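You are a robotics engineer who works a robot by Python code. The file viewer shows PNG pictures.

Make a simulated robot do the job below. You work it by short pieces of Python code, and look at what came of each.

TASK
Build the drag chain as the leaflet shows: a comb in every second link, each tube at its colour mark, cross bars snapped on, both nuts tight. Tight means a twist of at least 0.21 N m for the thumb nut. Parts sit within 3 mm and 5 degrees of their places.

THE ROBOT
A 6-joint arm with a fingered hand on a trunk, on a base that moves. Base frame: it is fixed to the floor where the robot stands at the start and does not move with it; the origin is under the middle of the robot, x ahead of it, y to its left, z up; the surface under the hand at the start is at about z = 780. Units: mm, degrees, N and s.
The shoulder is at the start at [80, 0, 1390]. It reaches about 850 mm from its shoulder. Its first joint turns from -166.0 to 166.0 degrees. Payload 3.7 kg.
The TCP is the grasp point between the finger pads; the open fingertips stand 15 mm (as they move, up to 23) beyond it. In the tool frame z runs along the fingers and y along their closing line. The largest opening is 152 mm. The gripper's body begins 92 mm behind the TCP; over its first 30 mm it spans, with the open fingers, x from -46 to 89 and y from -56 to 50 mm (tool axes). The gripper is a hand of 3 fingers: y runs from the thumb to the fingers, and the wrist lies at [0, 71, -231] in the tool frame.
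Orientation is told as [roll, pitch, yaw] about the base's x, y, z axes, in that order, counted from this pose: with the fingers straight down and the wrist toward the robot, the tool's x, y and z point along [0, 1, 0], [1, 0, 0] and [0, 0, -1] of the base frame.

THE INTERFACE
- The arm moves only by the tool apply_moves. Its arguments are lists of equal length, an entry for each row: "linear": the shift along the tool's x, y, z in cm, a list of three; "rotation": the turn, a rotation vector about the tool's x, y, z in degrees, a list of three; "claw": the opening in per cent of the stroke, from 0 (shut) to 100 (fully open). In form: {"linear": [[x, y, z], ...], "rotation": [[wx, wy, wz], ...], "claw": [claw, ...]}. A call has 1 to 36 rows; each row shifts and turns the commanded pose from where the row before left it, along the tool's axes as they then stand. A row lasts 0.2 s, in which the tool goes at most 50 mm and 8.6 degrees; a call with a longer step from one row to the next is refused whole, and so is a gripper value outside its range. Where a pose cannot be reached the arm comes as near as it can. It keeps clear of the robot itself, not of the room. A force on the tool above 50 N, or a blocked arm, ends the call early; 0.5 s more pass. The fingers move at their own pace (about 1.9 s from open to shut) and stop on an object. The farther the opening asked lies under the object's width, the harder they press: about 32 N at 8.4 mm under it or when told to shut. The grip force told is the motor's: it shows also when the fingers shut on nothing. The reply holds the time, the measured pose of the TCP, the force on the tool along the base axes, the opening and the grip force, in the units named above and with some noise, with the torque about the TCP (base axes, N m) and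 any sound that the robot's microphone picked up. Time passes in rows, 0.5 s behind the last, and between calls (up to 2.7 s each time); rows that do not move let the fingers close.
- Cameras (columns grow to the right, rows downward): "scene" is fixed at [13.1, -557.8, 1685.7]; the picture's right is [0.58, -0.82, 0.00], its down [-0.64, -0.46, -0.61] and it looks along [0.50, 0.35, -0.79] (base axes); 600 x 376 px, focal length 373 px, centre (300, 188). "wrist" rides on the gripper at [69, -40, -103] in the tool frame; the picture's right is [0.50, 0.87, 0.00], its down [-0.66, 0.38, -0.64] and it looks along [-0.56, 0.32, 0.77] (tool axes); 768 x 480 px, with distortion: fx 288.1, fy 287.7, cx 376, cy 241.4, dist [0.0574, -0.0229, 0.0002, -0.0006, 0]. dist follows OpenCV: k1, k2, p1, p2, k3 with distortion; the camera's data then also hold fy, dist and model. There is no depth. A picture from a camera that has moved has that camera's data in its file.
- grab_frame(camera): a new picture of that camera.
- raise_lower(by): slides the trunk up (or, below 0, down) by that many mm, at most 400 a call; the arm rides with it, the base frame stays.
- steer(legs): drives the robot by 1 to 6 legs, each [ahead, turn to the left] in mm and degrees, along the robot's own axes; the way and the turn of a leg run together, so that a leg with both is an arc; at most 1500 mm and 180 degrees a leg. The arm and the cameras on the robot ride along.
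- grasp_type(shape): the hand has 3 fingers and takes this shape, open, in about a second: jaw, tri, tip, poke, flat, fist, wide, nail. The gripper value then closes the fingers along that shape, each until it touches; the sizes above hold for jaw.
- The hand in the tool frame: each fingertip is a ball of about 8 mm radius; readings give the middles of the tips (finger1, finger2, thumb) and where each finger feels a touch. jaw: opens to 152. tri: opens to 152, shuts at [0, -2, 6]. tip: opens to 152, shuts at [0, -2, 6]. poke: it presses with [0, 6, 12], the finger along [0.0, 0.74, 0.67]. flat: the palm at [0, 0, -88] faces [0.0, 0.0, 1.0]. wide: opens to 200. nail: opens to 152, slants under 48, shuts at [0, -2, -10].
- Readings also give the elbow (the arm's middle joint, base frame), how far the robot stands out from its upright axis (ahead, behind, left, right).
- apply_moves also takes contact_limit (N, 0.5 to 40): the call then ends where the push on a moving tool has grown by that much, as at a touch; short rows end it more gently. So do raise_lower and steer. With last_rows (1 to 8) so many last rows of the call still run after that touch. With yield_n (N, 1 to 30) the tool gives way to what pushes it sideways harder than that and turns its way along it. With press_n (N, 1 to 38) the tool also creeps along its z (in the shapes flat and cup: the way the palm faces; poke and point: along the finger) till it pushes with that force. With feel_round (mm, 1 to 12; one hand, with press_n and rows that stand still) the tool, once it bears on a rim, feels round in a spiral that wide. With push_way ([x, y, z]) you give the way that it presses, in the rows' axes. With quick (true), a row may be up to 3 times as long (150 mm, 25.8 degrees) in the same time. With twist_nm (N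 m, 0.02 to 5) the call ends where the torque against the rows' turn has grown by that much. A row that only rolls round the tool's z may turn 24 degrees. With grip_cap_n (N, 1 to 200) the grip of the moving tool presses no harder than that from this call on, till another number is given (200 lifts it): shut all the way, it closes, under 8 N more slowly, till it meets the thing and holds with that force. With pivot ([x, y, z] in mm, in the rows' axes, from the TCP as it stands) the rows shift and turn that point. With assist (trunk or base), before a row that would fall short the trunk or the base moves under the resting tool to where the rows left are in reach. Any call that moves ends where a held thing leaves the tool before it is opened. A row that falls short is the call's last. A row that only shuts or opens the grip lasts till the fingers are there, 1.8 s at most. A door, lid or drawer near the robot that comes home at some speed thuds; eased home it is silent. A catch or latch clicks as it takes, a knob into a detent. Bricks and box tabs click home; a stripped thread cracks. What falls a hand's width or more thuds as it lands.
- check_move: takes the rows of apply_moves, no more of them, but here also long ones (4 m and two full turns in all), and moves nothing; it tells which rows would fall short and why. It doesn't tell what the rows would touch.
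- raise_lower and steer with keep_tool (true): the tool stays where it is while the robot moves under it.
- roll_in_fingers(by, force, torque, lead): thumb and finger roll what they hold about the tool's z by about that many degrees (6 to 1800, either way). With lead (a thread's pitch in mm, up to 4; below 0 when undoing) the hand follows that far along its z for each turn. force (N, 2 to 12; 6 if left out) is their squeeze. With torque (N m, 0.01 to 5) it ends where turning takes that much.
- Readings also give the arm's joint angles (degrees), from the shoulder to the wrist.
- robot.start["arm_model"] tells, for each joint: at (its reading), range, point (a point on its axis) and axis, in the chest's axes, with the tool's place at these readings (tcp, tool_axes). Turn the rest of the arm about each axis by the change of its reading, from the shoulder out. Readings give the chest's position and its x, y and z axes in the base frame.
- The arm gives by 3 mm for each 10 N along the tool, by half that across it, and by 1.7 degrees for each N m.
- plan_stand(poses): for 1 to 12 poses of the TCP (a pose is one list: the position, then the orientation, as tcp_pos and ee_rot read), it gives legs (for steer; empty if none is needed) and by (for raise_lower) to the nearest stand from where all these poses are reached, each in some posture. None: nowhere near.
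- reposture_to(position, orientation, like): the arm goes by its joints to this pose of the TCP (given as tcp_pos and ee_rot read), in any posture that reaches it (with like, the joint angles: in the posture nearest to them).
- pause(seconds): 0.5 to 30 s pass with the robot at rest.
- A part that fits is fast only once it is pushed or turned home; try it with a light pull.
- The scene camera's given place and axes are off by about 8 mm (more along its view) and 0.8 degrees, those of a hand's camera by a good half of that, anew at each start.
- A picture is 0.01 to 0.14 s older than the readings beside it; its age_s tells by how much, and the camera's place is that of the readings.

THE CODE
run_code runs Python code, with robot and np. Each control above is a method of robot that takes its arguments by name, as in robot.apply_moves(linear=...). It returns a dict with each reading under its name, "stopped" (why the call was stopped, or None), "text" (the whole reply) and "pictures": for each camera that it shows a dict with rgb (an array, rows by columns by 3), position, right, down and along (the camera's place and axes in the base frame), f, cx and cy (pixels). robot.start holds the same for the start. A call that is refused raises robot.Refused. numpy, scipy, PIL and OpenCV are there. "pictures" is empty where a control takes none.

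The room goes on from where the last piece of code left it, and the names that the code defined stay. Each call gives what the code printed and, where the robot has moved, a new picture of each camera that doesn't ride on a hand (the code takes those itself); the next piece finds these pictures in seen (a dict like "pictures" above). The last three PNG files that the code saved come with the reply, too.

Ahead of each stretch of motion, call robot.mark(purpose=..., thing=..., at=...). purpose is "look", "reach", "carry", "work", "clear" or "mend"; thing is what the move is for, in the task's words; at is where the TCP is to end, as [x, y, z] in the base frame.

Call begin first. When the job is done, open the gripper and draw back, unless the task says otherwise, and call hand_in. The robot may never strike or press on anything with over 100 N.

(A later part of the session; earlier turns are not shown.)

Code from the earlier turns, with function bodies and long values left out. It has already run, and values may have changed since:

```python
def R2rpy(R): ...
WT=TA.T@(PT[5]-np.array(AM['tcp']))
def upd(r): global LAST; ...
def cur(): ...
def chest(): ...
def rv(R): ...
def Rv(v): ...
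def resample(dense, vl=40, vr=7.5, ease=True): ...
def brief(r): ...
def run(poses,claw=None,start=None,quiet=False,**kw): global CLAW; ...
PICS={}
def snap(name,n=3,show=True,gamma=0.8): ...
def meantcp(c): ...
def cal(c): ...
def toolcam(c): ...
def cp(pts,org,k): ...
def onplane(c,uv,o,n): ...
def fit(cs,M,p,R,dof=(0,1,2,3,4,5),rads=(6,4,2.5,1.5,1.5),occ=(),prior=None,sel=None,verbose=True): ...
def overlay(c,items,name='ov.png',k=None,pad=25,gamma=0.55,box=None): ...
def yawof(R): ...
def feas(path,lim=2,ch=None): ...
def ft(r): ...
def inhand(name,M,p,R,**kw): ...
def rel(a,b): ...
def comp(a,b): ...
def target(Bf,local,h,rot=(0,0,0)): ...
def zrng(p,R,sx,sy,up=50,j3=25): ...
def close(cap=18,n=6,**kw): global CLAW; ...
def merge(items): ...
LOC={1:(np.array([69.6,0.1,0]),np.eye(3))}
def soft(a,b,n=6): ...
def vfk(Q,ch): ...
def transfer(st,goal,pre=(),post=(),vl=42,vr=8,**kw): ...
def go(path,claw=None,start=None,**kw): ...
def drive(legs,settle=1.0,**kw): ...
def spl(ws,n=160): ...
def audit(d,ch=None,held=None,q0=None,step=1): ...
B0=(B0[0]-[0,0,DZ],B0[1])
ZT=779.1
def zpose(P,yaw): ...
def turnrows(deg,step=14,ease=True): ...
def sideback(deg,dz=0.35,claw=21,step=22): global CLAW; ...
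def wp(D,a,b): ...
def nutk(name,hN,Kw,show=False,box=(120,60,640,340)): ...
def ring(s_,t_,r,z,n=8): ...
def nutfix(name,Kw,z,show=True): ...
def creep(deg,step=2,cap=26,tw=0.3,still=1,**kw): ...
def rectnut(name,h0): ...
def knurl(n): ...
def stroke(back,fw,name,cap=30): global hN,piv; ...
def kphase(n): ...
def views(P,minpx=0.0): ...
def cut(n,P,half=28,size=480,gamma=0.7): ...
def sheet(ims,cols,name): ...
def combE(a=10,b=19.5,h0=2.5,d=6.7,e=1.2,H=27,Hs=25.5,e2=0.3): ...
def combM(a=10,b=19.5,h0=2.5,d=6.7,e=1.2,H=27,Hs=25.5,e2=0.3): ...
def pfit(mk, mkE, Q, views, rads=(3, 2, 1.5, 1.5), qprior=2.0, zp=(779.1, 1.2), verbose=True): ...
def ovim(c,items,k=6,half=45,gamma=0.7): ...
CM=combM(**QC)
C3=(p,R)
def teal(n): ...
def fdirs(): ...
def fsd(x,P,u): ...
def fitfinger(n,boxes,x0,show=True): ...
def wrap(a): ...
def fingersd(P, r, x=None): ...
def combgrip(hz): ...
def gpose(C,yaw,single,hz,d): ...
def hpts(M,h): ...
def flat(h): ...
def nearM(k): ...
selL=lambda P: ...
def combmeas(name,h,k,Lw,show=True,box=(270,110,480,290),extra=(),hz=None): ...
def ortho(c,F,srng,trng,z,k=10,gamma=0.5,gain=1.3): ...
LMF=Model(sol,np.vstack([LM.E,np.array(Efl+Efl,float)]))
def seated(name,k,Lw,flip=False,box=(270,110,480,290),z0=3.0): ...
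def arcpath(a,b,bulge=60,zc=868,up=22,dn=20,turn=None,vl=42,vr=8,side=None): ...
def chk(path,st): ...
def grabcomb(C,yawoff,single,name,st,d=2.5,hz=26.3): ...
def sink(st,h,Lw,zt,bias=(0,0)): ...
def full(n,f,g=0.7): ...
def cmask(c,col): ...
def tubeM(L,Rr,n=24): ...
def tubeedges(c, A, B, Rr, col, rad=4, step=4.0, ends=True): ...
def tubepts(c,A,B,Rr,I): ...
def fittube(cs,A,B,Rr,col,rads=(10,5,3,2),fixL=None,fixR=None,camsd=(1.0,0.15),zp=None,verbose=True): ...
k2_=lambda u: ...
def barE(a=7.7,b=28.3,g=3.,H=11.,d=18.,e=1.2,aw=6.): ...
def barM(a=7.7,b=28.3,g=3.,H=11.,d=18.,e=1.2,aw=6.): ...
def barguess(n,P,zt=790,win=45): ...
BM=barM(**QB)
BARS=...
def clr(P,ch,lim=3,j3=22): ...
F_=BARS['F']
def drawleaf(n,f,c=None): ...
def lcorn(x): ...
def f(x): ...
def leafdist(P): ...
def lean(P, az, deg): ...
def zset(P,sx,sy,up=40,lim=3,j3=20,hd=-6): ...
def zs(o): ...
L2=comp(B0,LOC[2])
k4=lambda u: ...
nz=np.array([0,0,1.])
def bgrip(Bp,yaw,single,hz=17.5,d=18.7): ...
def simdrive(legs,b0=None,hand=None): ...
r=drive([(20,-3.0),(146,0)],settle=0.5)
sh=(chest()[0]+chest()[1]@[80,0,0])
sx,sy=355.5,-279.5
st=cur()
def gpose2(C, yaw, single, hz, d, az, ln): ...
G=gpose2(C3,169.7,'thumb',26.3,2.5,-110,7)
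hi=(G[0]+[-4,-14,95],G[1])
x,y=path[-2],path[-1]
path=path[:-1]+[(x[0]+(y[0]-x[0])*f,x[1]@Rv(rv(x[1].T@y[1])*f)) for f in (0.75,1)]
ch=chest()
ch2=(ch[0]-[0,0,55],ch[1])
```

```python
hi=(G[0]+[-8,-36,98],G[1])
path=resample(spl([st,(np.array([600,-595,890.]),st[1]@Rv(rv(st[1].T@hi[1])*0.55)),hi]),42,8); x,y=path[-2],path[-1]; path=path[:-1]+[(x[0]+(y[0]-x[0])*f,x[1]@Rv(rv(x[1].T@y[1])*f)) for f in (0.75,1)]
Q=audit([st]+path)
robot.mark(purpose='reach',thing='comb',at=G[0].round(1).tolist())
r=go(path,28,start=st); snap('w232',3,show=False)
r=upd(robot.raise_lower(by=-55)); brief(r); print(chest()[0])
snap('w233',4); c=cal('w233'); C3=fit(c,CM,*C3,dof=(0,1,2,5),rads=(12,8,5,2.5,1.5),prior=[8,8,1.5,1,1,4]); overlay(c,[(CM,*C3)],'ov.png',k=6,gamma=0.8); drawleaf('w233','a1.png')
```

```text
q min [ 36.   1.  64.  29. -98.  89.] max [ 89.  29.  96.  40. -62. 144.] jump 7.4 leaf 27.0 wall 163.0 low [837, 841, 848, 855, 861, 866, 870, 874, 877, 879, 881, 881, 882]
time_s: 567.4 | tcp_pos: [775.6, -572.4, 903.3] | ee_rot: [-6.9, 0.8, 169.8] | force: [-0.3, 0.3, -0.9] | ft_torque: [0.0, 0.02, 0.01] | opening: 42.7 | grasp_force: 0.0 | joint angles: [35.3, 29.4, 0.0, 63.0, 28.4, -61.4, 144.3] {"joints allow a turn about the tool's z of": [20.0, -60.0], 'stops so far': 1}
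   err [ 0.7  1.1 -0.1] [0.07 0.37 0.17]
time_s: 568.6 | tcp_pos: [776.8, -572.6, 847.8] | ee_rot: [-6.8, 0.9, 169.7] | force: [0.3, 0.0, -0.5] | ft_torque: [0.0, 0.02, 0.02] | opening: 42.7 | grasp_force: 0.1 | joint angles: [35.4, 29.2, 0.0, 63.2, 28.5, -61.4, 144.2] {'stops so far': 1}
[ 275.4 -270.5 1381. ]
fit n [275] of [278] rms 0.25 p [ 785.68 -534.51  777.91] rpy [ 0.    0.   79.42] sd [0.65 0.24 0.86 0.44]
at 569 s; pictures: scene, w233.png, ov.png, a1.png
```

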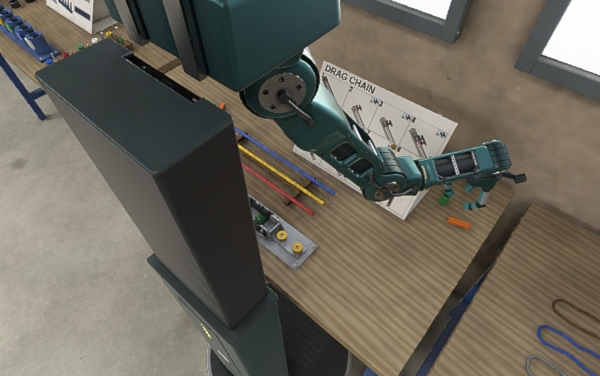

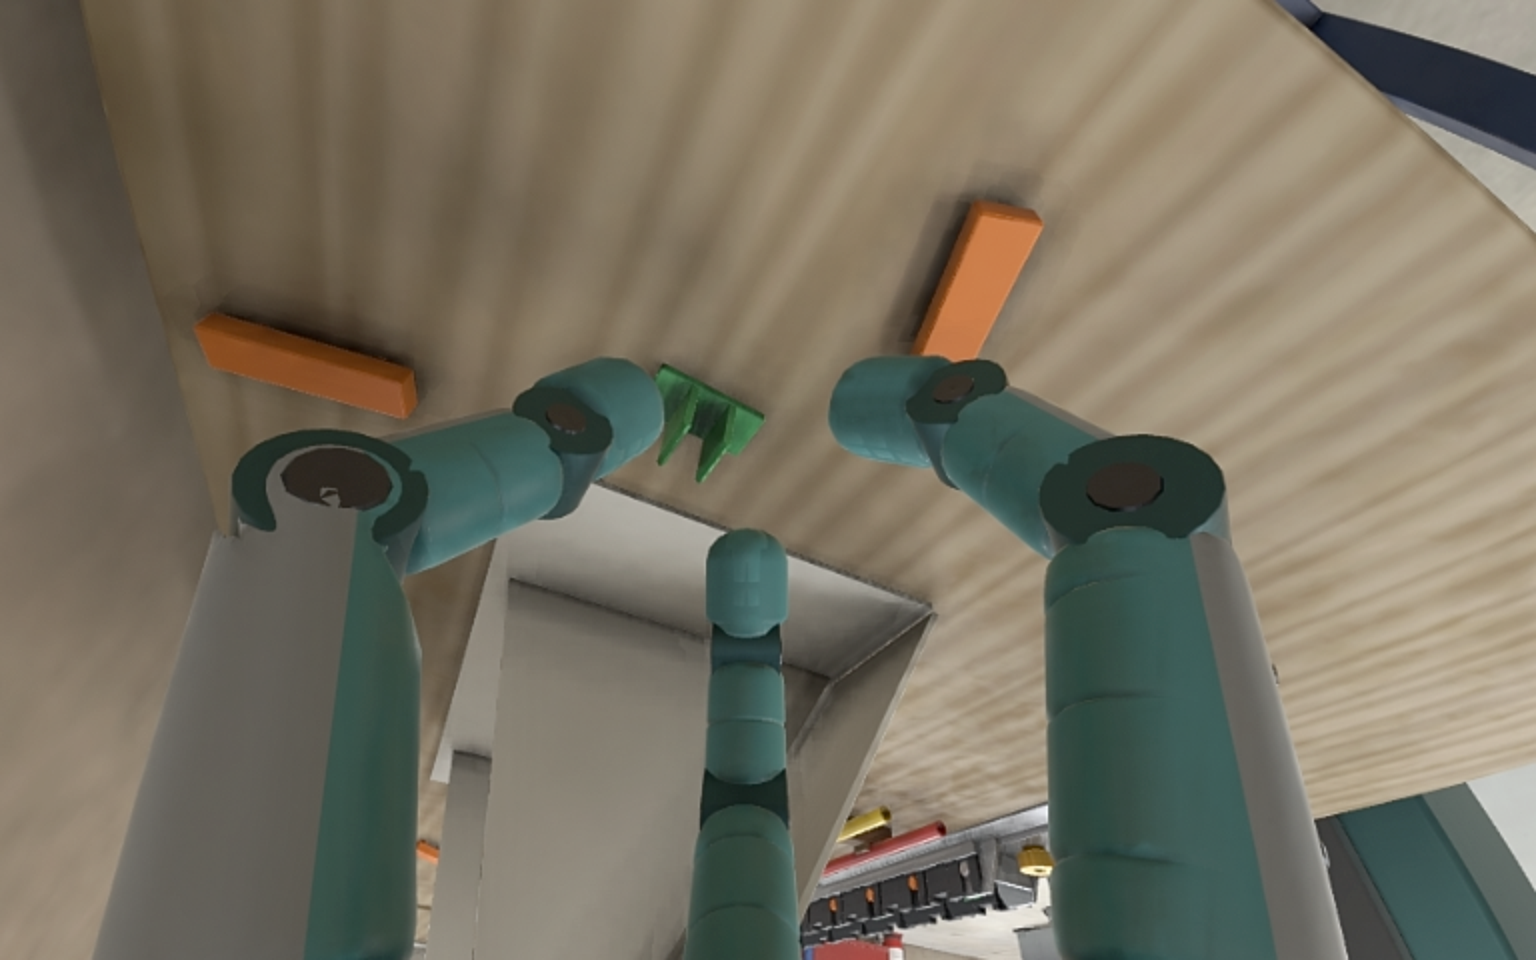

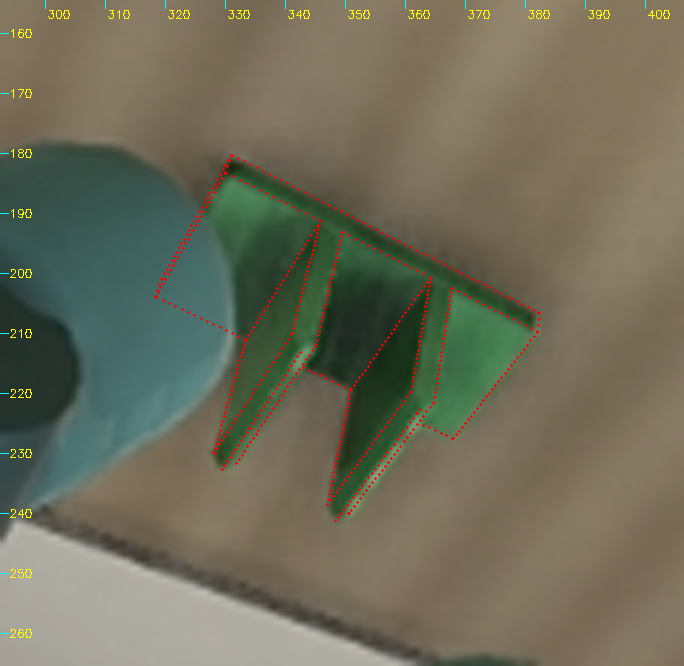

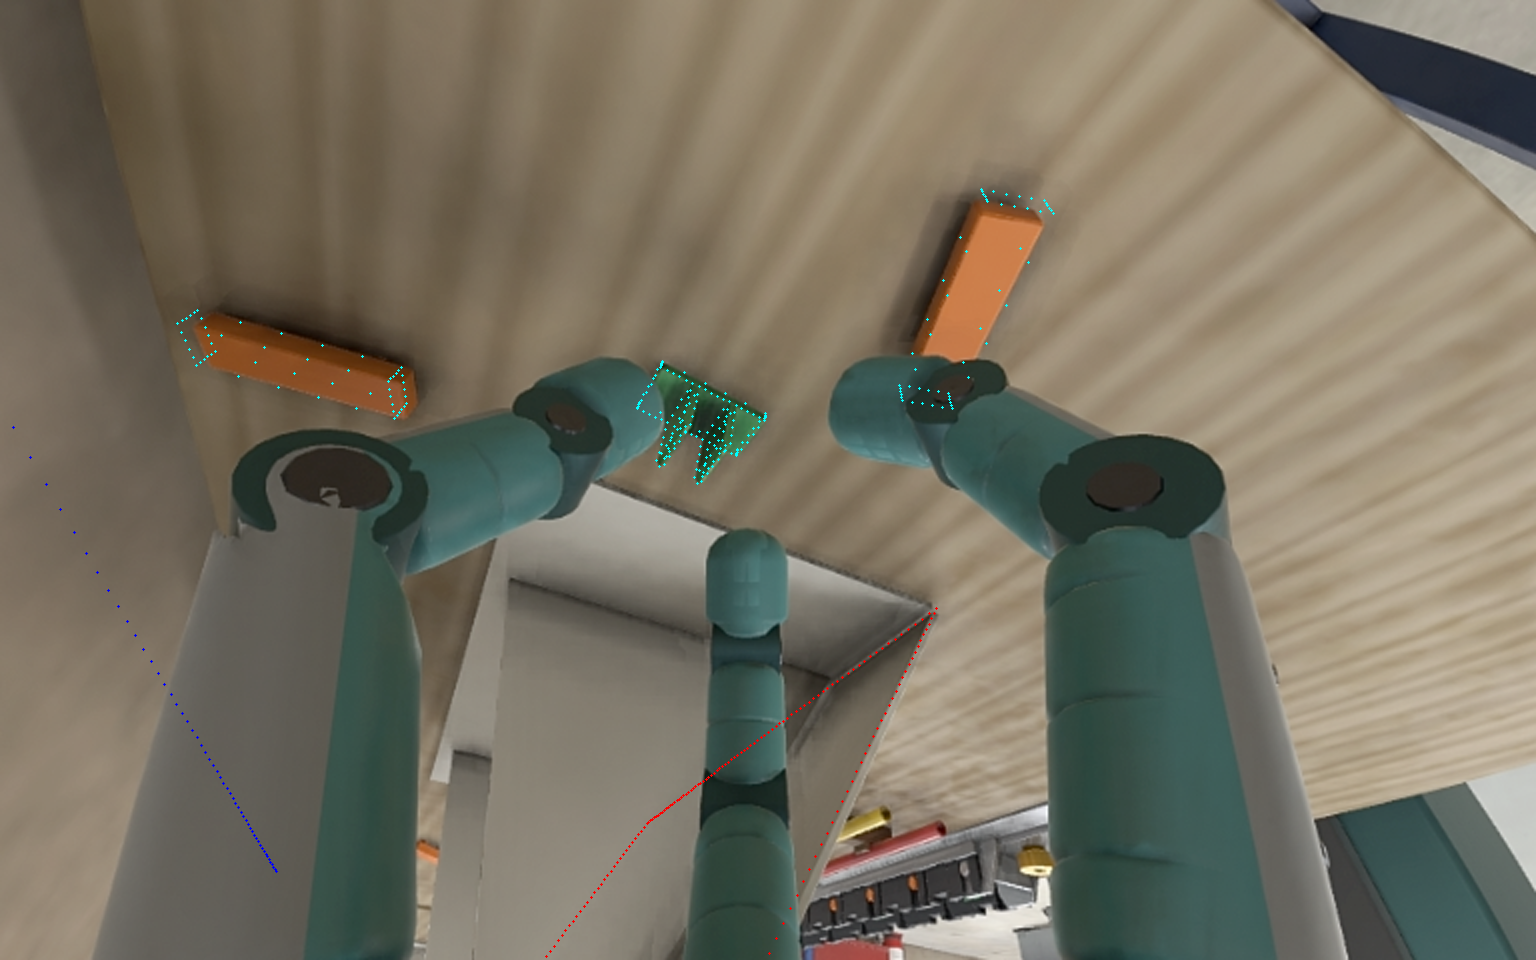

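```python
for k in 'EF':
    BARS[k]=fit(c,BM,*BARS[k],dof=(0,1,2,5),rads=(12,8,5,2.5,1.5),prior=[8,8,1,1,1,6])
print('back edge',onplane(c,cp([(90,10),(220,530)],(0,0),2),np.array([0,0,ZT]),nz).round())
st=meantcp(PICS['w233'])
G=gpose2(C3,yawof(C3[1])+90,'thumb',26.3,2.5,-110,7)
path=resample(spl([st,(G[0]+[-1,-5,30],G[1]),(G[0]+[0,0,14],G[1]),G]),14,3)
print([p[0].round().tolist() for p in path]); Q=audit([st]+path)
r=go(path,list(np.linspace(28,22,len(path))),start=st)
snap('w234',4,show=False); c=cal('w234'); st=meantcp(PICS['w234']); C3=fit(c,CM,*C3,dof=(0,1,2,5),rads=(5,3,2,1.5),prior=[5,5,1.5,1,1,3])
G=gpose2(C3,yawof(C3[1])+90,'thumb',26.3,2.5,-110,7); print('tcp in comb',rel(C3,st)[0].round(2),'want',rel(C3,G)[0].round(2))
overlay(c,[(CM,*C3)],'ov.png',k=5,gamma=0.8,box=(280,150,470,310))
```

```text
fit n [106] of [113] rms 0.29 p [ 729.5  -597.06  778.77] rpy [   0.      0.   -169.14] sd [0.32 0.28 0.8  0.42]
fit n [156] of [156] rms 0.22 p [ 905.62 -506.86  778.76] rpy [  0.     0.   -88.35] sd [0.66 0.47 0.67 0.42]
back edge [[ 941. -588.  779.]
 [ 966. -384.  779.]]
[[778.0, -566.0, 847.0], [780.0, -553.0, 843.0], [782.0, -542.0, 837.0], [783.0, -536.0, 825.0], [783.0, -534.0, 811.0], [783.0, -535.0, 804.0]]
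q min [ 31.  26.  58.  27. -61. 144.] max [ 35.  29.  66.  29. -52. 148.] jump 3.6 leaf 16.0 wall 159.0 low [826, 825, 822, 815, 803, 789, 783]
time_s: 570.3 | tcp_pos: [782.4, -534.3, 804.6] | ee_rot: [-6.9, 1.5, 169.2] | force: [-0.7, -0.2, 0.1] | ft_torque: [0.01, 0.0, -0.01] | opening: 34.4 | grasp_force: 0.0 | joint angles: [31.2, 25.8, 0.0, 59.4, 28.7, -52.3, 144.6] {"joints allow a turn about the tool's z of": [10.0, -50.0], 'stops so far': 1}
   err [-0.6  0.4  0.4] [-0.07 -0.35 -0.15]
fit n [251] of [260] rms 0.22 p [ 785.32 -534.6   777.98] rpy [ 0.    0.   79.28] sd [0.42 0.19 0.53 0.41]
tcp in comb [-0.77  2.94 26.14] want [-0.72  2.62 26.26]
at 570 s; pictures: scene, ov.png
```

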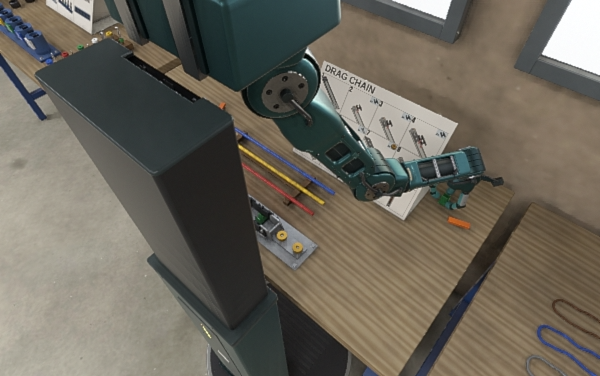

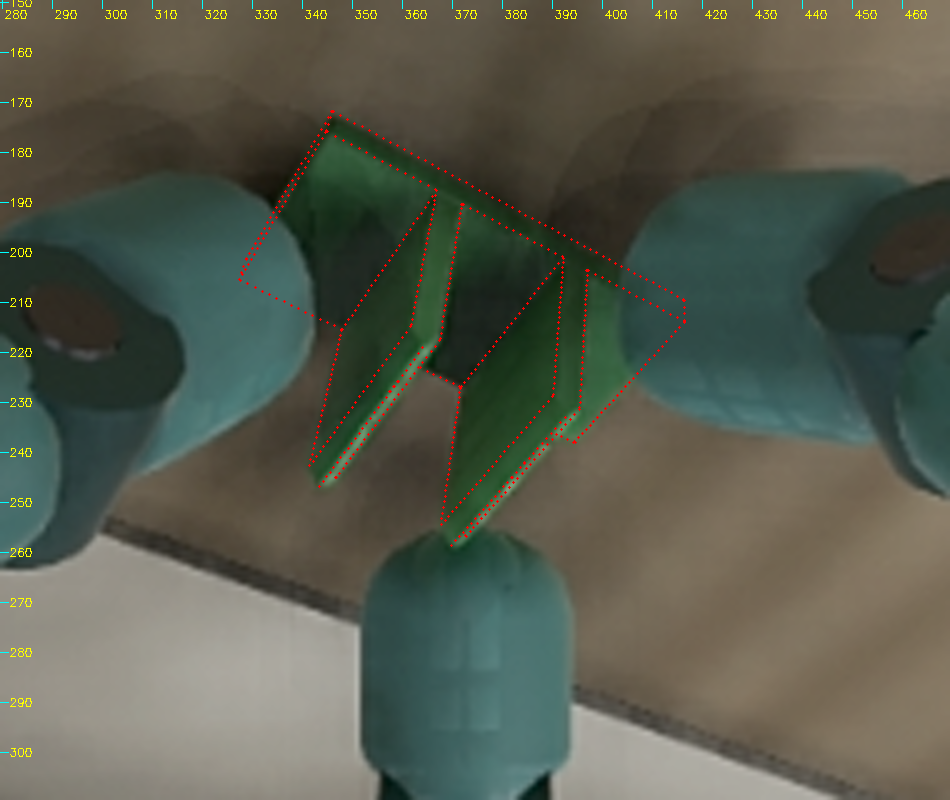

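```python
r=close(7,n=3)
snap('w234g',4,show=False); st=meantcp(PICS['w234g']); hC=inhand('w234g',CM,*rel(st,C3),rads=(6,4,2.5,1.5),prior=[3,3,0.4,2,2,4]); Cw=comp(st,hC); print(Cw[0].round(1),rv(C3[1].T@Cw[1]).round(1))
overlay(toolcam(PICS['w234g']),[(CM,*hC)],'ov.png',k=5,gamma=0.8,box=(280,150,470,310))
hov=target(L2,(0,0,43),hC); print(R2rpy(hov[1]),clr(hov,chest()))
pre=[(st[0]+[-2,-4,18],st[1]),(st[0]+[-30,-25,50],st[1])]
path=transfer(st,hov,pre=pre,post=[(hov[0]+[0,0,18],hov[1])],zmin=842,lmin=50,held=hpts(CM,hC))
Q=audit([st]+path,held=hpts(CM,hC)); print([p[0].round().tolist() for p in path[::3]]); print(chk(path,st))
```

```text
time_s: 571.4 | tcp_pos: [782.3, -534.3, 804.7] | ee_rot: [-6.8, 1.6, 169.2] | force: [0.3, 0.1, 0.3] | ft_torque: [0.01, -0.02, 0.0] | opening: 18.5 | grasp_force: 7.2 | joint angles: [31.2, 25.8, 0.0, 59.5, 28.7, -52.4, 144.6] {'mean force': [0.01, 0.05, 0.07], 'touch': [[11.9, 5.5, 6.0], [-7.8, 6.7, 4.9], [0.7, -9.5, 5.6]], "joints allow a turn about the tool's z of": [10.0, -50.0], 'stops so far': 1}
  tips [[17.2, 10.0, 6.6], [-13.1, 7.7, 6.5], [0.1, -16.0, 6.1]] touch [[11.9, 5.5, 6.0], [-7.8, 6.7, 4.9], [0.7, -9.5, 5.6]] grip 7.2 open 18.5
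fit n [146] of [147] rms 0.24 p [ 1.74 -1.27 26.17] rpy [-179.02   -5.79  176.8 ] sd [0.35 0.23 0.36 0.62 1.12 0.56]
[ 784.5 -533.9  778.1] [-0.9 -0.9  3.1]
[-5.83564446  0.65176884 -9.48827805] (301, 276, 488, 'R', 85)
low z [828, 852, 873, 885, 872, 836, 868, 898, 908, 907, 901, 889, 876, 864, 853] leaf -16.0 wall 187.0 elbow z 1042.0 tilt 40.0 q [ -75.    3.   65.   28. -111.   29.] [ 60.  34.  99.  46. -65. 146.]
rows 47 feasible True
q min [ -75.    2.   59.   28. -111.   30.] max [ 60.  34. 100.  45. -52. 146.] jump 9.6 leaf -16.0 wall 160.0 low [778, 842, 864, 882, 873, 850, 839, 848, 870, 898, 901, 856]
[[777.0, -541.0, 823.0], [723.0, -602.0, 869.0], [688.0, -651.0, 888.0], [660.0, -684.0, 904.0], [651.0, -681.0, 915.0], [683.0, -599.0, 905.0], [729.0, -486.0, 886.0], [763.0, -368.0, 873.0], [779.0, -246.0, 870.0], [772.0, -124.0, 880.0], [746.0, -5.0, 898.0], [705.0, 109.0, 919.0], [646.0, 216.0, 938.0], [556.0, 261.0, 930.0], [493.0, 204.0, 895.0], [455.0, 148.0, 857.0]]
every row is in reach
at 571 s; pictures: scene, ov.png
```

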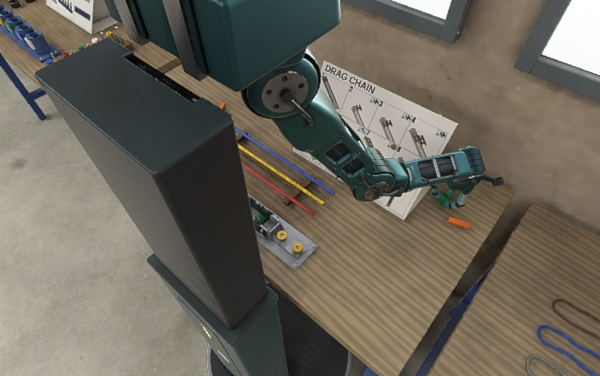

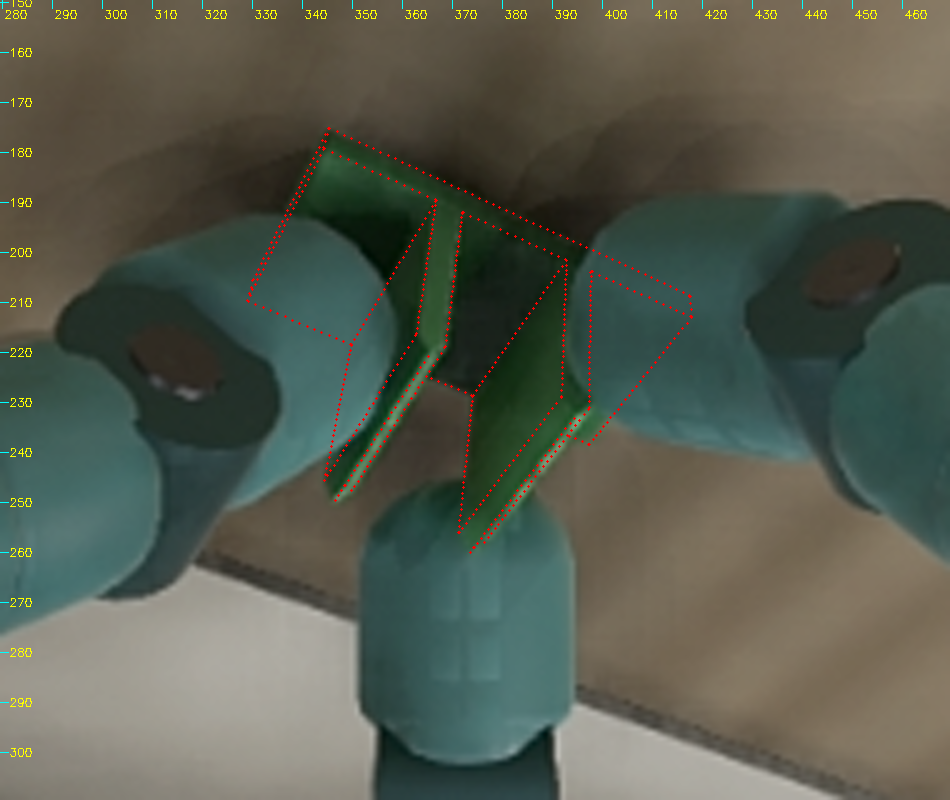

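```python
def viapath(st,vias,goal,vl=42,vr=8,y0=None):
    # vias: (x,y,z,relative yaw to the shoulder azimuth, lean az, lean deg)
    sh=(chest()[0]+chest()[1]@[80,0,0]); ws=[st]
    for v in vias:
        if isinstance(v[0],np.ndarray): ws.append(v); continue
        az=np.degrees(np.arctan2(v[1]-sh[1],v[0]-sh[0])); P=zpose(v[:3],az+v[3]); ws.append(lean(P,v[4],v[5]) if len(v)>4 else P)
    path=resample(spl(ws+[goal],240),vl,vr); x,y=path[-2],path[-1]
    return path[:-1]+[(x[0]+(y[0]-x[0])*f,x[1]@Rv(rv(x[1].T@y[1])*f)) for f in (0.75,1)]
def armleaf(path,ch=None):
    ch=ch or chest(); Q=feas(path,0,ch)
    if Q is None: return None
    p,R,el=vfk(Q,ch); w=p+R@WT; sh=ch[0]+ch[1]@[80,0,0]; f=np.linspace(0,1,12)[:,None,None]
    return round(float(leafdist(w+(el-w)*f).min())),round(float(leafdist(sh+(el-sh)*f).min()))
vias=[(st[0]+[-3,-5,20],st[1]),(735,-562,856,203,-110,6),(640,-520,868,212,-110,2),(598,-400,870,228),(598,-220,870,243),(555,-20,870,258),(hov[0]+[14,-28,17],hov[1]@Rv([0,0,4])),(hov[0]+[1,-2,8],hov[1])]
path=viapath(st,vias,hov); Q=audit([st]+path,held=hpts(CM,hC)); print(len(path),[p[0].round().tolist() for p in path[::3]]); print(chk(path,st),armleaf(path))
```

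```text
q min [ -75.  -13.   59.   25. -110.   85.] max [ 42.  31. 124.  42. -52. 149.] jump 11.4 leaf 12.0 wall 160.0 low [778, 835, 842, 843, 843, 842, 843, 843, 842, 842, 826]
30 [[779.0, -540.0, 824.0], [675.0, -548.0, 866.0], [605.0, -457.0, 869.0], [598.0, -374.0, 870.0], [599.0, -299.0, 870.0], [598.0, -220.0, 870.0], [589.0, -131.0, 870.0], [565.0, -42.0, 870.0], [519.0, 35.0, 869.0], [459.0, 136.0, 867.0]]
every row is in reach (122, 301)
at 571 s; pictures: scene
```

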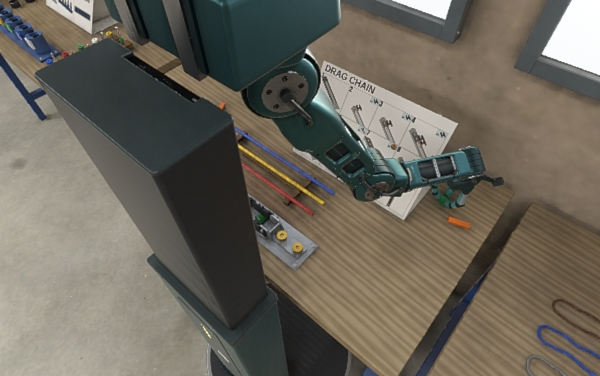

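```python
robot.mark(purpose='carry',thing='comb',at=target(L2,(0,0,25),hC)[0].round(1).tolist())
r=go(path,0,start=st,grip_cap_n=7); ft(r)
snap('w235',5); c=cal('w235'); st=meantcp(PICS['w235'])
Bn=fit(c,merge([(LMF,*LOC[k]) for k in (1,2,3,4)]),*B0,dof=(0,1,2,5),rads=(10,7,4,2.5,1.5),occ=[(CM,*comp(st,hC))],prior=[6,6,2,1,1,1]); L2=comp(Bn,LOC[2])
st,hC,L2=combmeas('w235',hC,2,L2)
```

```text
time_s: 577.9 | tcp_pos: [452.4, 147.3, 855.0] | ee_rot: [-5.7, 0.7, -9.4] | force: [0.0, -0.2, 0.0] | ft_torque: [-0.02, -0.01, 0.0] | opening: 18.1 | grasp_force: 6.8 | joint angles: [-74.8, 31.3, 0.0, 61.1, 39.8, -104.1, 85.9] {'touch': [[12.7, 5.6, 6.1], [-6.7, 6.9, 5.6], [2.0, -9.8, 5.9]], "joints allow a turn about the tool's z of": [80.0, -30.0], 'stops so far': 1}
   err [-1.5  1.3  3. ] [0.14 0.03 0.09]
  tips [[17.2, 10.0, 6.6], [-13.3, 8.0, 6.2], [0.1, -16.0, 6.1]] touch [[12.7, 5.6, 6.1], [-6.7, 6.9, 5.6], [2.0, -9.8, 5.9]] grip 6.8 open 18.1
fit n [1444] of [1497] rms 0.32 p [466.63 285.2  782.4 ] rpy [  0.    0.  -96.2] sd [0.04 0.08 0.1  0.03]
fit n [400] of [408] rms 0.26 p [451.65 146.69 783.02] rpy [  0.    0.  -96.4] sd [0.14 0.06 0.28 0.13]
w235 comb in link [ 0.31 -0.74 45.24] [ 1.65 -0.16  5.09] | in hand [ 1.67 -0.6  26.16] moved [-0.1  0.7 -0. ] [ 1.7 -0.3  5. ]
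at 578 s; pictures: scene, w235.png, ov.png
```

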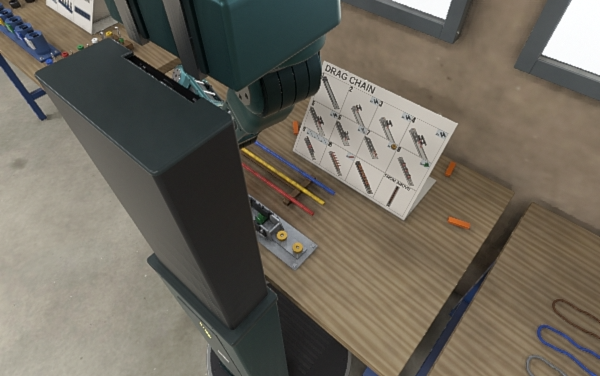

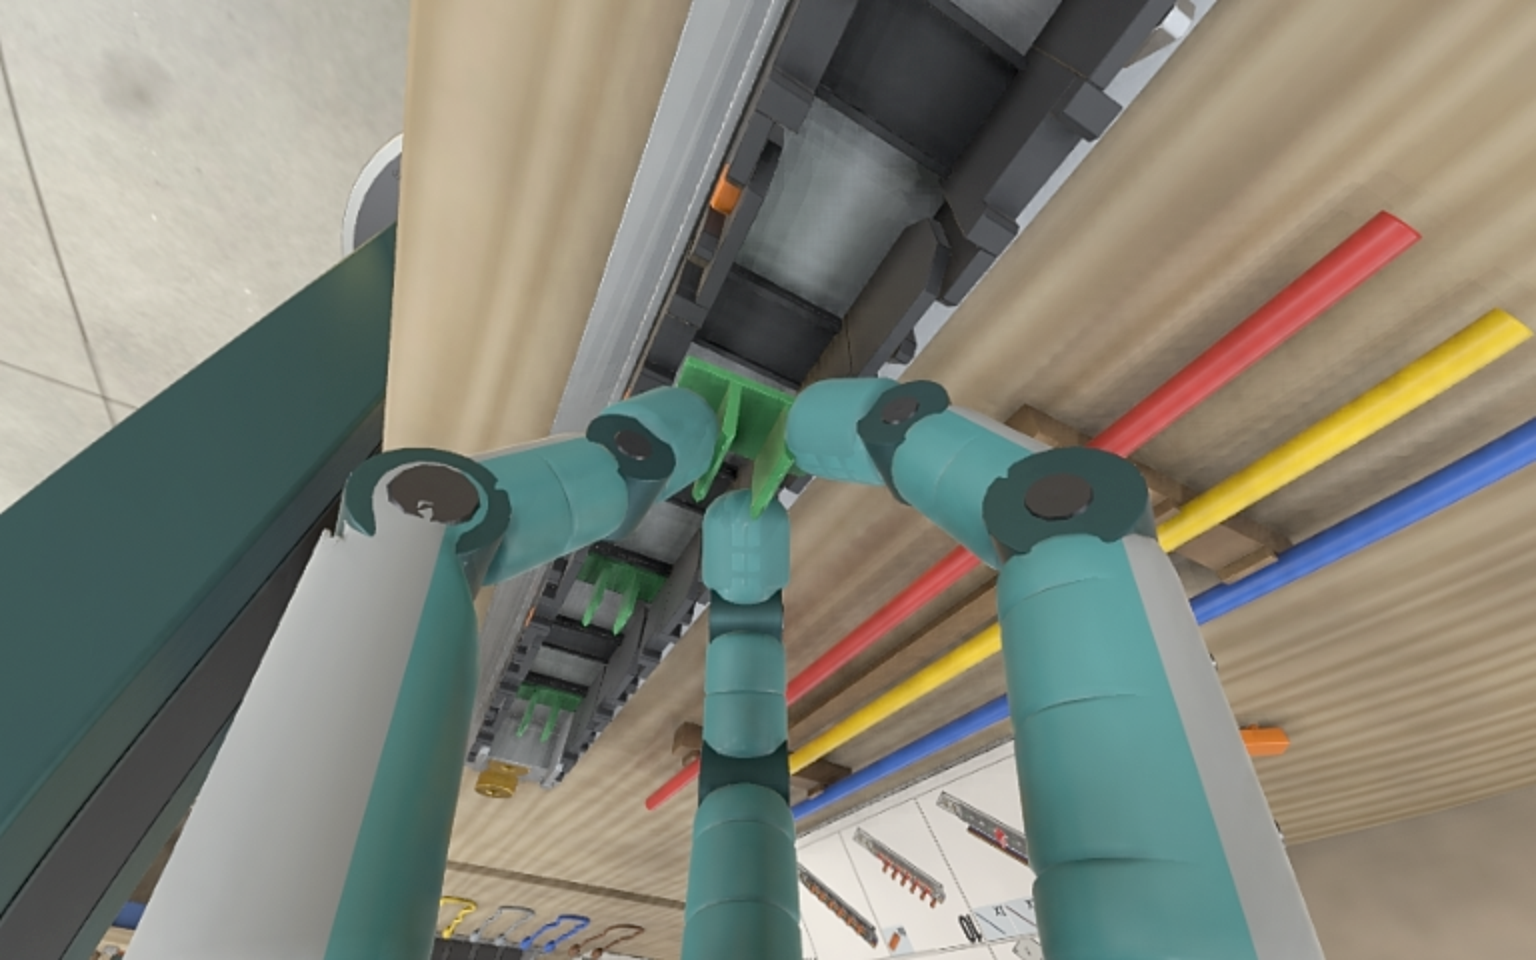

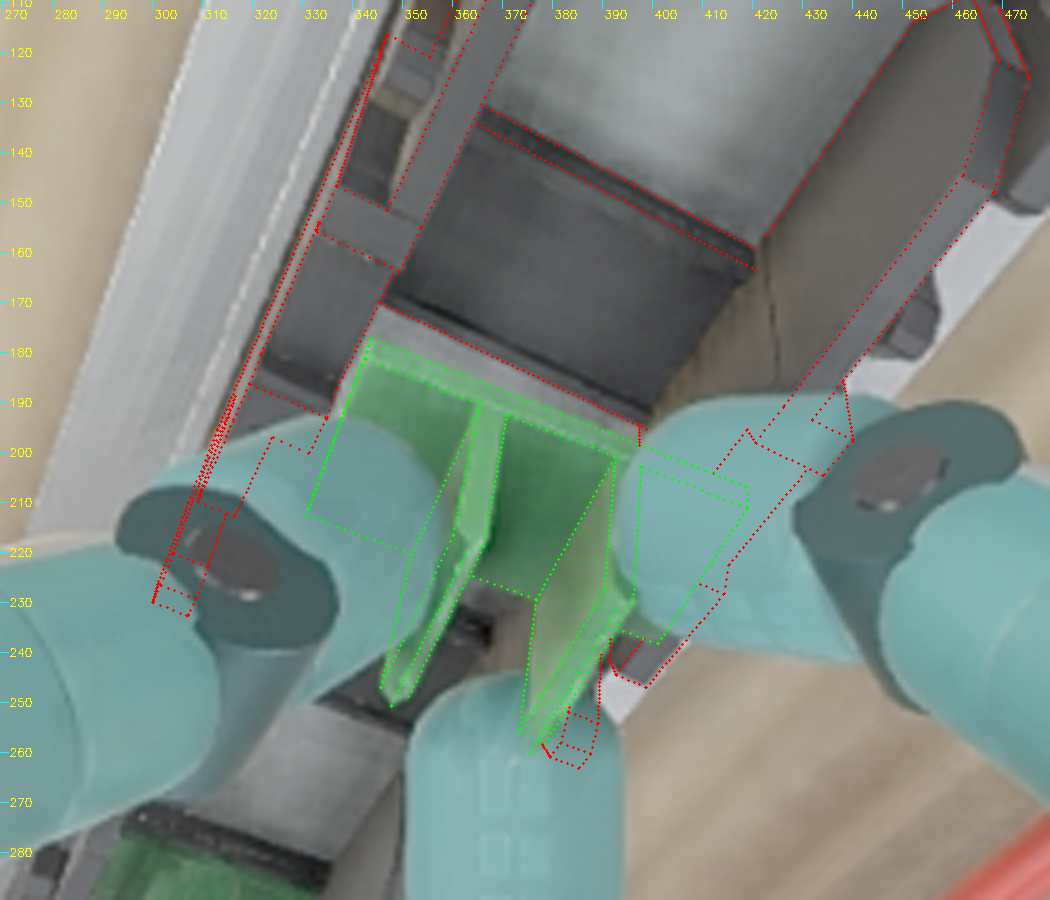

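```python
a=target(L2,(0,0.3,36.8),hC)
r=go(soft(st,a,3),0,start=st)
st,hC,L2=combmeas('w236',hC,2,L2)
```

```text
time_s: 579.0 | tcp_pos: [454.4, 145.9, 844.0] | ee_rot: [-5.8, 2.6, -14.4] | force: [0.1, 0.8, 0.1] | ft_torque: [-0.02, 0.02, -0.03] | opening: 17.3 | grasp_force: 7.3 | joint angles: [-73.2, 30.5, 0.0, 59.9, 41.8, -100.7, 87.4] {'touch': [[12.7, 4.9, 6.4], [-7.1, 6.6, 6.2], [1.8, -10.0, 5.5]], "joints allow a turn about the tool's z of": [80.0, -50.0], 'stops so far': 1}
   err [ 0.6 -1.3 -2. ] [0.01 0.24 0.16]
fit n [342] of [346] rms 0.26 p [450.99 145.86 782.15] rpy [  0.     0.   -96.59] sd [0.13 0.08 0.25 0.14]
w236 comb in link [ 0.33  1.05 35.69] [-1.   -0.01  0.84] | in hand [ 2.07 -0.94 26.1 ] moved [ 0.4 -0.3 -0.1] [-0.8  0.1  0.5]
at 579 s; pictures: scene, ov.png
```

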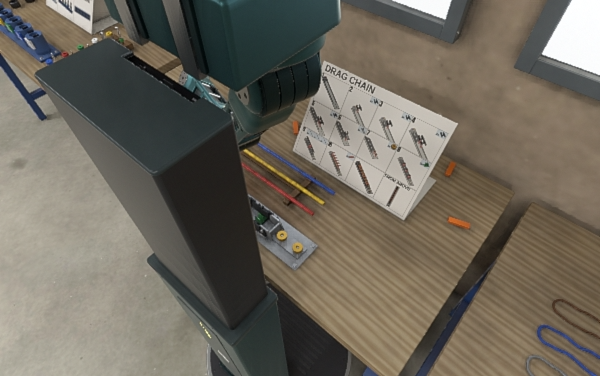

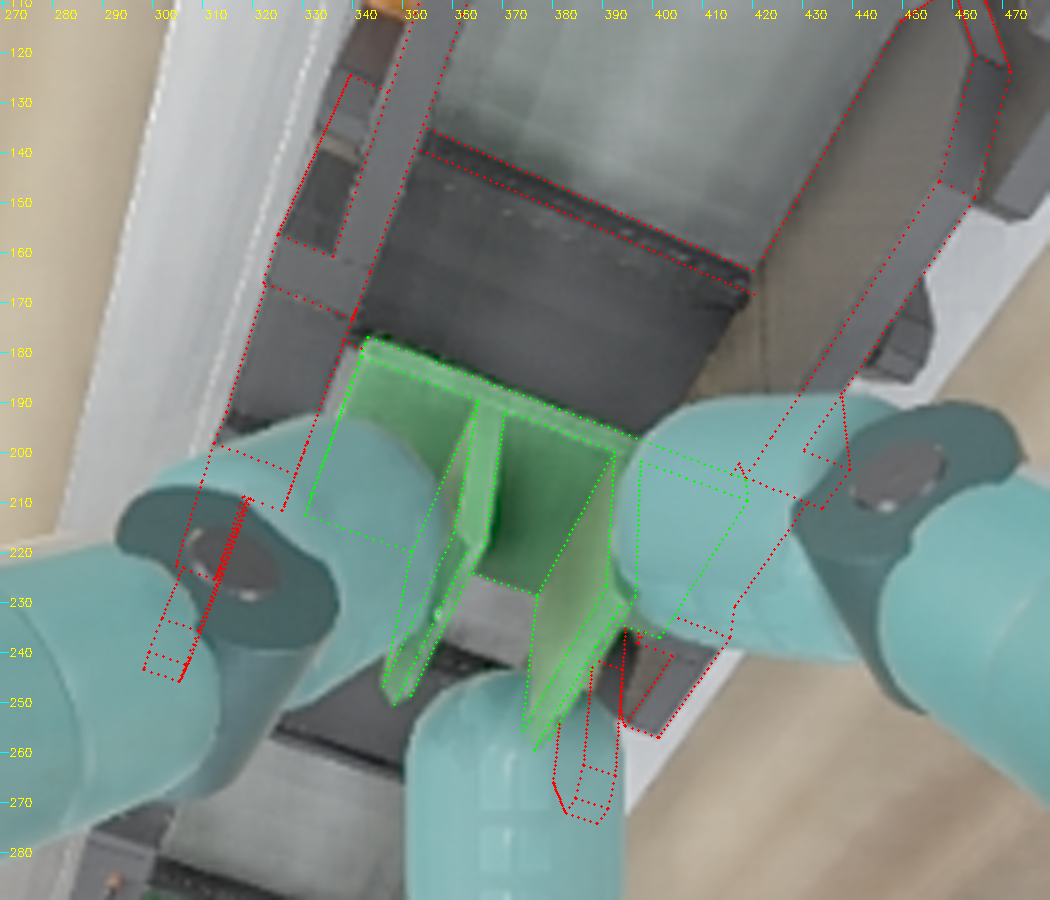

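```python
path=[target(L2,(0,0.3,z),hC,rot=(-1.0,0,0.1)) for z in (34.5,30,25)]
r=run(path,0,start=st,contact_limit=2.0); ft(r)
st,hC,L2=combmeas('w237',hC,2,L2)
```

```text
time_s: 580.1 | tcp_pos: [453.6, 146.7, 835.2] | ee_rot: [-5.8, 2.5, -15.1] | force: [0.2, 0.7, -0.4] | ft_torque: [0.01, 0.04, 0.01] | opening: 17.3 | grasp_force: 7.2 | joint angles: [-73.3, 30.8, 0.0, 57.0, 41.6, -98.2, 86.4] {'touch': [[13.0, 5.1, 6.6], [-7.1, 7.2, 5.2], [0.7, -10.1, 6.5]], "joints allow a turn about the tool's z of": [80.0, -40.0], 'stops so far': 1}
   err [0.1 0.8 1.9] [ 0.03 -0.05  0.07]
  tips [[17.2, 10.0, 6.6], [-14.0, 8.9, 6.2], [0.1, -16.0, 6.1]] touch [[13.0, 5.1, 6.6], [-7.1, 7.2, 5.2], [0.7, -10.1, 6.5]] grip 7.2 open 17.3
fit n [347] of [351] rms 0.28 p [450.89 145.92 783.02] rpy [  0.     0.   -96.24] sd [0.13 0.08 0.24 0.13]
w237 comb in link [-0.88  0.4  25.13] [-1.11 -0.34 -0.59] | in hand [ 1.95 -0.97 26.07] moved [-0.1 -0.  -0. ] [-0.2 -0.4 -0.4]
at 580 s; pictures: scene, ov.png
```

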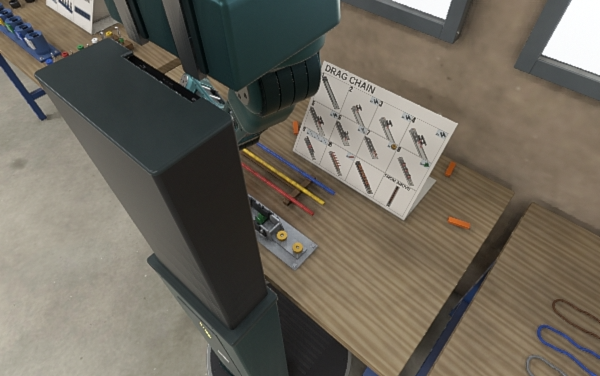

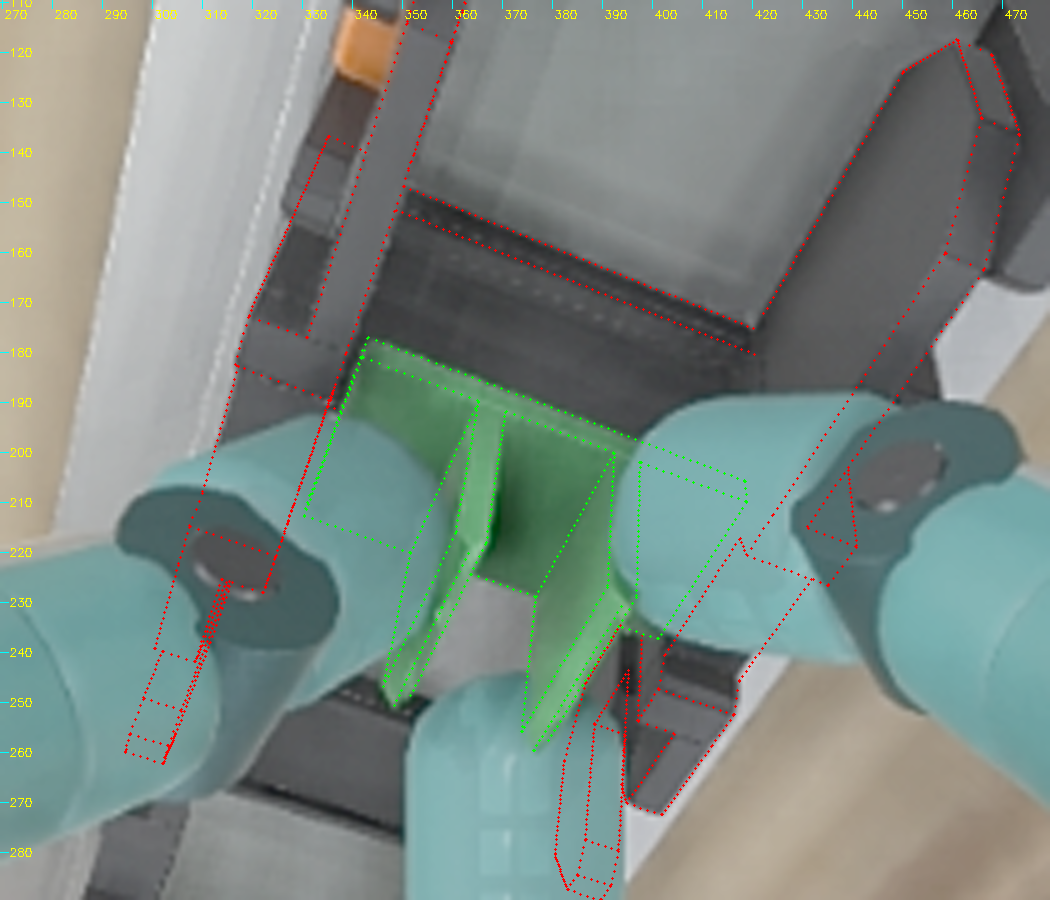

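```python
r=run([target(L2,(0.0,0.25,23.8),hC,rot=(-1.0,-0.3,0.8))],0,start=st,contact_limit=2.0)
st,hC,L2=combmeas('w238',hC,2,L2)
```

```text
time_s: 580.8 | tcp_pos: [453.9, 144.8, 832.8] | ee_rot: [-5.9, 2.3, -13.6] | force: [0.0, 0.0, 1.1] | ft_torque: [0.0, -0.02, 0.0] | opening: 17.7 | grasp_force: 7.0 | joint angles: [-73.4, 31.0, 0.0, 56.3, 41.3, -98.7, 84.9] {'touch': [[14.7, 7.2, 6.8], [-7.0, 7.2, 4.8], [1.1, -9.8, 5.9]], "joints allow a turn about the tool's z of": [80.0, -40.0], 'stops so far': 1}
   err [ 0.6 -1.3 -0.1] [-0.17  0.02  0.16]
fit n [298] of [315] rms 0.26 p [451.38 145.58 782.68] rpy [  0.     0.   -96.23] sd [0.15 0.08 0.26 0.13]
w238 comb in link [ 0.52  0.33 23.89] [-0.68 -0.39  0.8 ] | in hand [ 1.94 -0.89 26.03] moved [-0.   0.1 -0. ] [ 0.3  0.  -0.1]
at 581 s; pictures: scene, ov.png
```

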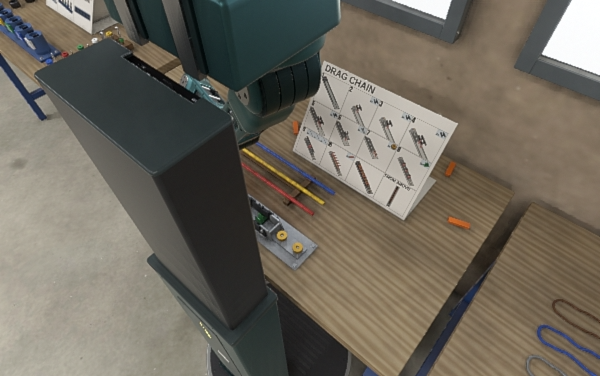

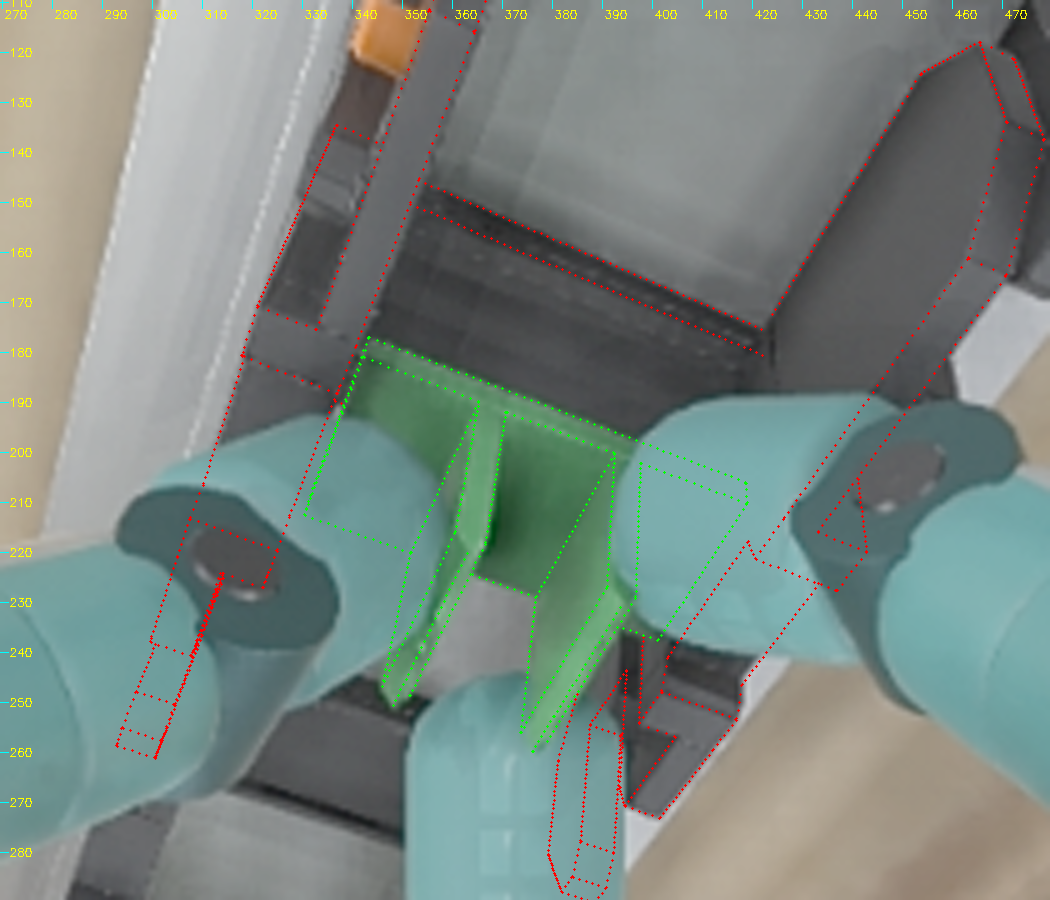

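```python
d=L2[1]@np.array([-0.4,0,0]); r=run([(st[0]+d+[0,0,1.7],st[1])],0,start=st); ft(r)
st,hC,L2=combmeas('w239',hC,2,L2,show=False)
```

```text
time_s: 581.5 | tcp_pos: [453.0, 146.3, 833.8] | ee_rot: [-5.9, 2.3, -13.7] | force: [-0.3, 0.6, 0.7] | ft_torque: [0.01, -0.02, 0.03] | opening: 17.8 | grasp_force: 6.5 | joint angles: [-73.4, 30.9, 0.0, 56.8, 41.3, -99.0, 85.2] {'touch': [[12.7, 4.7, 4.8], [-7.1, 6.7, 4.7], [0.9, -9.8, 5.1]], "joints allow a turn about the tool's z of": [80.0, -40.0], 'stops so far': 1}
   err [-0.8  0.6 -0.5] [-0.03 -0.01 -0.02]
  tips [[16.8, 9.6, 6.5], [-14.0, 8.9, 6.2], [0.1, -16.0, 6.1]] touch [[12.7, 4.7, 4.8], [-7.1, 6.7, 4.7], [0.9, -9.8, 5.1]] grip 6.5 open 17.8
fit n [302] of [309] rms 0.26 p [451.37 146.18 783.13] rpy [  0.     0.   -96.27] sd [0.15 0.09 0.26 0.13]
w239 comb in link [ 0.54  0.54 24.56] [-0.64 -0.8   1.28] | in hand [ 1.94 -0.68 25.98] moved [-0.   0.2 -0. ] [ 0.1 -0.5  0.5]
at 581 s; pictures: scene
```

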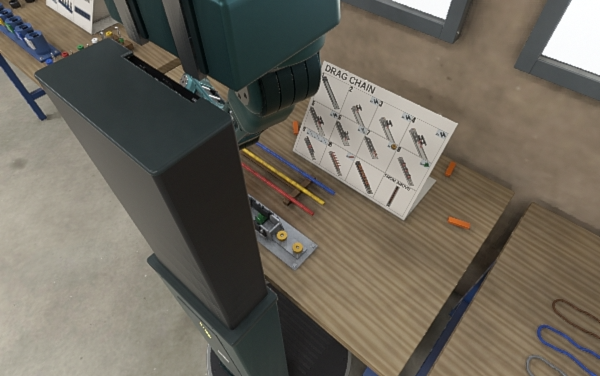

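```python
d=L2[1]@np.array([-0.4,-0.2,0]); r=run([(st[0]+d+[0,0,1.8],st[1])],0,start=st); ft(r)
st,hC,L2=combmeas('w240',hC,2,L2,show=False)
a=rel(L2,comp(st,hC))[0]
if abs(a[0])<0.6:
    robot.mark(purpose='clear',thing='comb',at=(st[0]+[0,0,25]).round(1).tolist())
    r=upd(robot.apply_moves(linear=[[0,0,0]]*2,rotation=[[0,0,0]]*2,claw=[21,21])); CLAW=21; brief(r); ft(r)
    L2,a=seated('w241',2,L2)
```

```text
time_s: 582.2 | tcp_pos: [452.3, 146.4, 835.7] | ee_rot: [-5.9, 2.3, -13.7] | force: [0.2, -0.8, -0.6] | ft_torque: [0.0, 0.0, 0.0] | opening: 18.3 | grasp_force: 7.2 | joint angles: [-73.5, 31.0, 0.0, 57.1, 41.4, -99.2, 85.6] {'touch': [[13.5, 5.1, 5.8], [-6.9, 7.7, 4.8], [1.1, -9.5, 5.9]], "joints allow a turn about the tool's z of": [80.0, -40.0], 'stops so far': 1}
   err [-1.2  0.1  0.2] [-0.08 -0.02  0.03]
  tips [[16.8, 9.6, 6.5], [-14.0, 8.9, 6.2], [0.1, -16.0, 6.1]] touch [[13.5, 5.1, 5.8], [-6.9, 7.7, 4.8], [1.1, -9.5, 5.9]] grip 7.2 open 18.3
fit n [335] of [342] rms 0.27 p [450.93 145.65 782.46] rpy [  0.     0.   -96.33] sd [0.13 0.09 0.24 0.14]
w240 comb in link [ 0.09  0.02 26.97] [-0.43 -1.33  1.53] | in hand [ 1.74 -0.59 25.95] moved [-0.2  0.1 -0. ] [ 0.2 -0.5  0.2]
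time_s: 583.5 | tcp_pos: [452.4, 146.5, 835.7] | ee_rot: [-5.9, 2.3, -13.7] | force: [-0.3, 0.7, 0.9] | ft_torque: [0.0, 0.01, -0.01] | opening: 32.4 | grasp_force: 0.1 | joint angles: [-73.5, 31.0, 0.0, 57.1, 41.4, -99.2, 85.6] {'mean force': [0.09, 0.24, -0.1], "joints allow a turn about the tool's z of": [80.0, -40.0], 'stops so far': 1}
  tips [[20.4, 11.5, 6.1], [-21.3, 11.2, 5.6], [0.0, -24.0, 6.6]] touch None grip 0.1 open 32.4
fit n [362] of [372] rms 0.26 p [450.97 145.61 782.32] rpy [  0.     0.   -96.37] sd [0.16 0.09 0.28 0.12]
fit n [205] of [235] rms 0.29 p [451.07 146.54 786.46] rpy [ -0.3   -2.33 -94.47] sd [0.71 0.21 1.13 0.54 1.55 0.57]
comb in link [-0.94 -0.    4.14] [-0.3 -2.3  1.9]
at 584 s; pictures: scene, ov.png, a1.png
```

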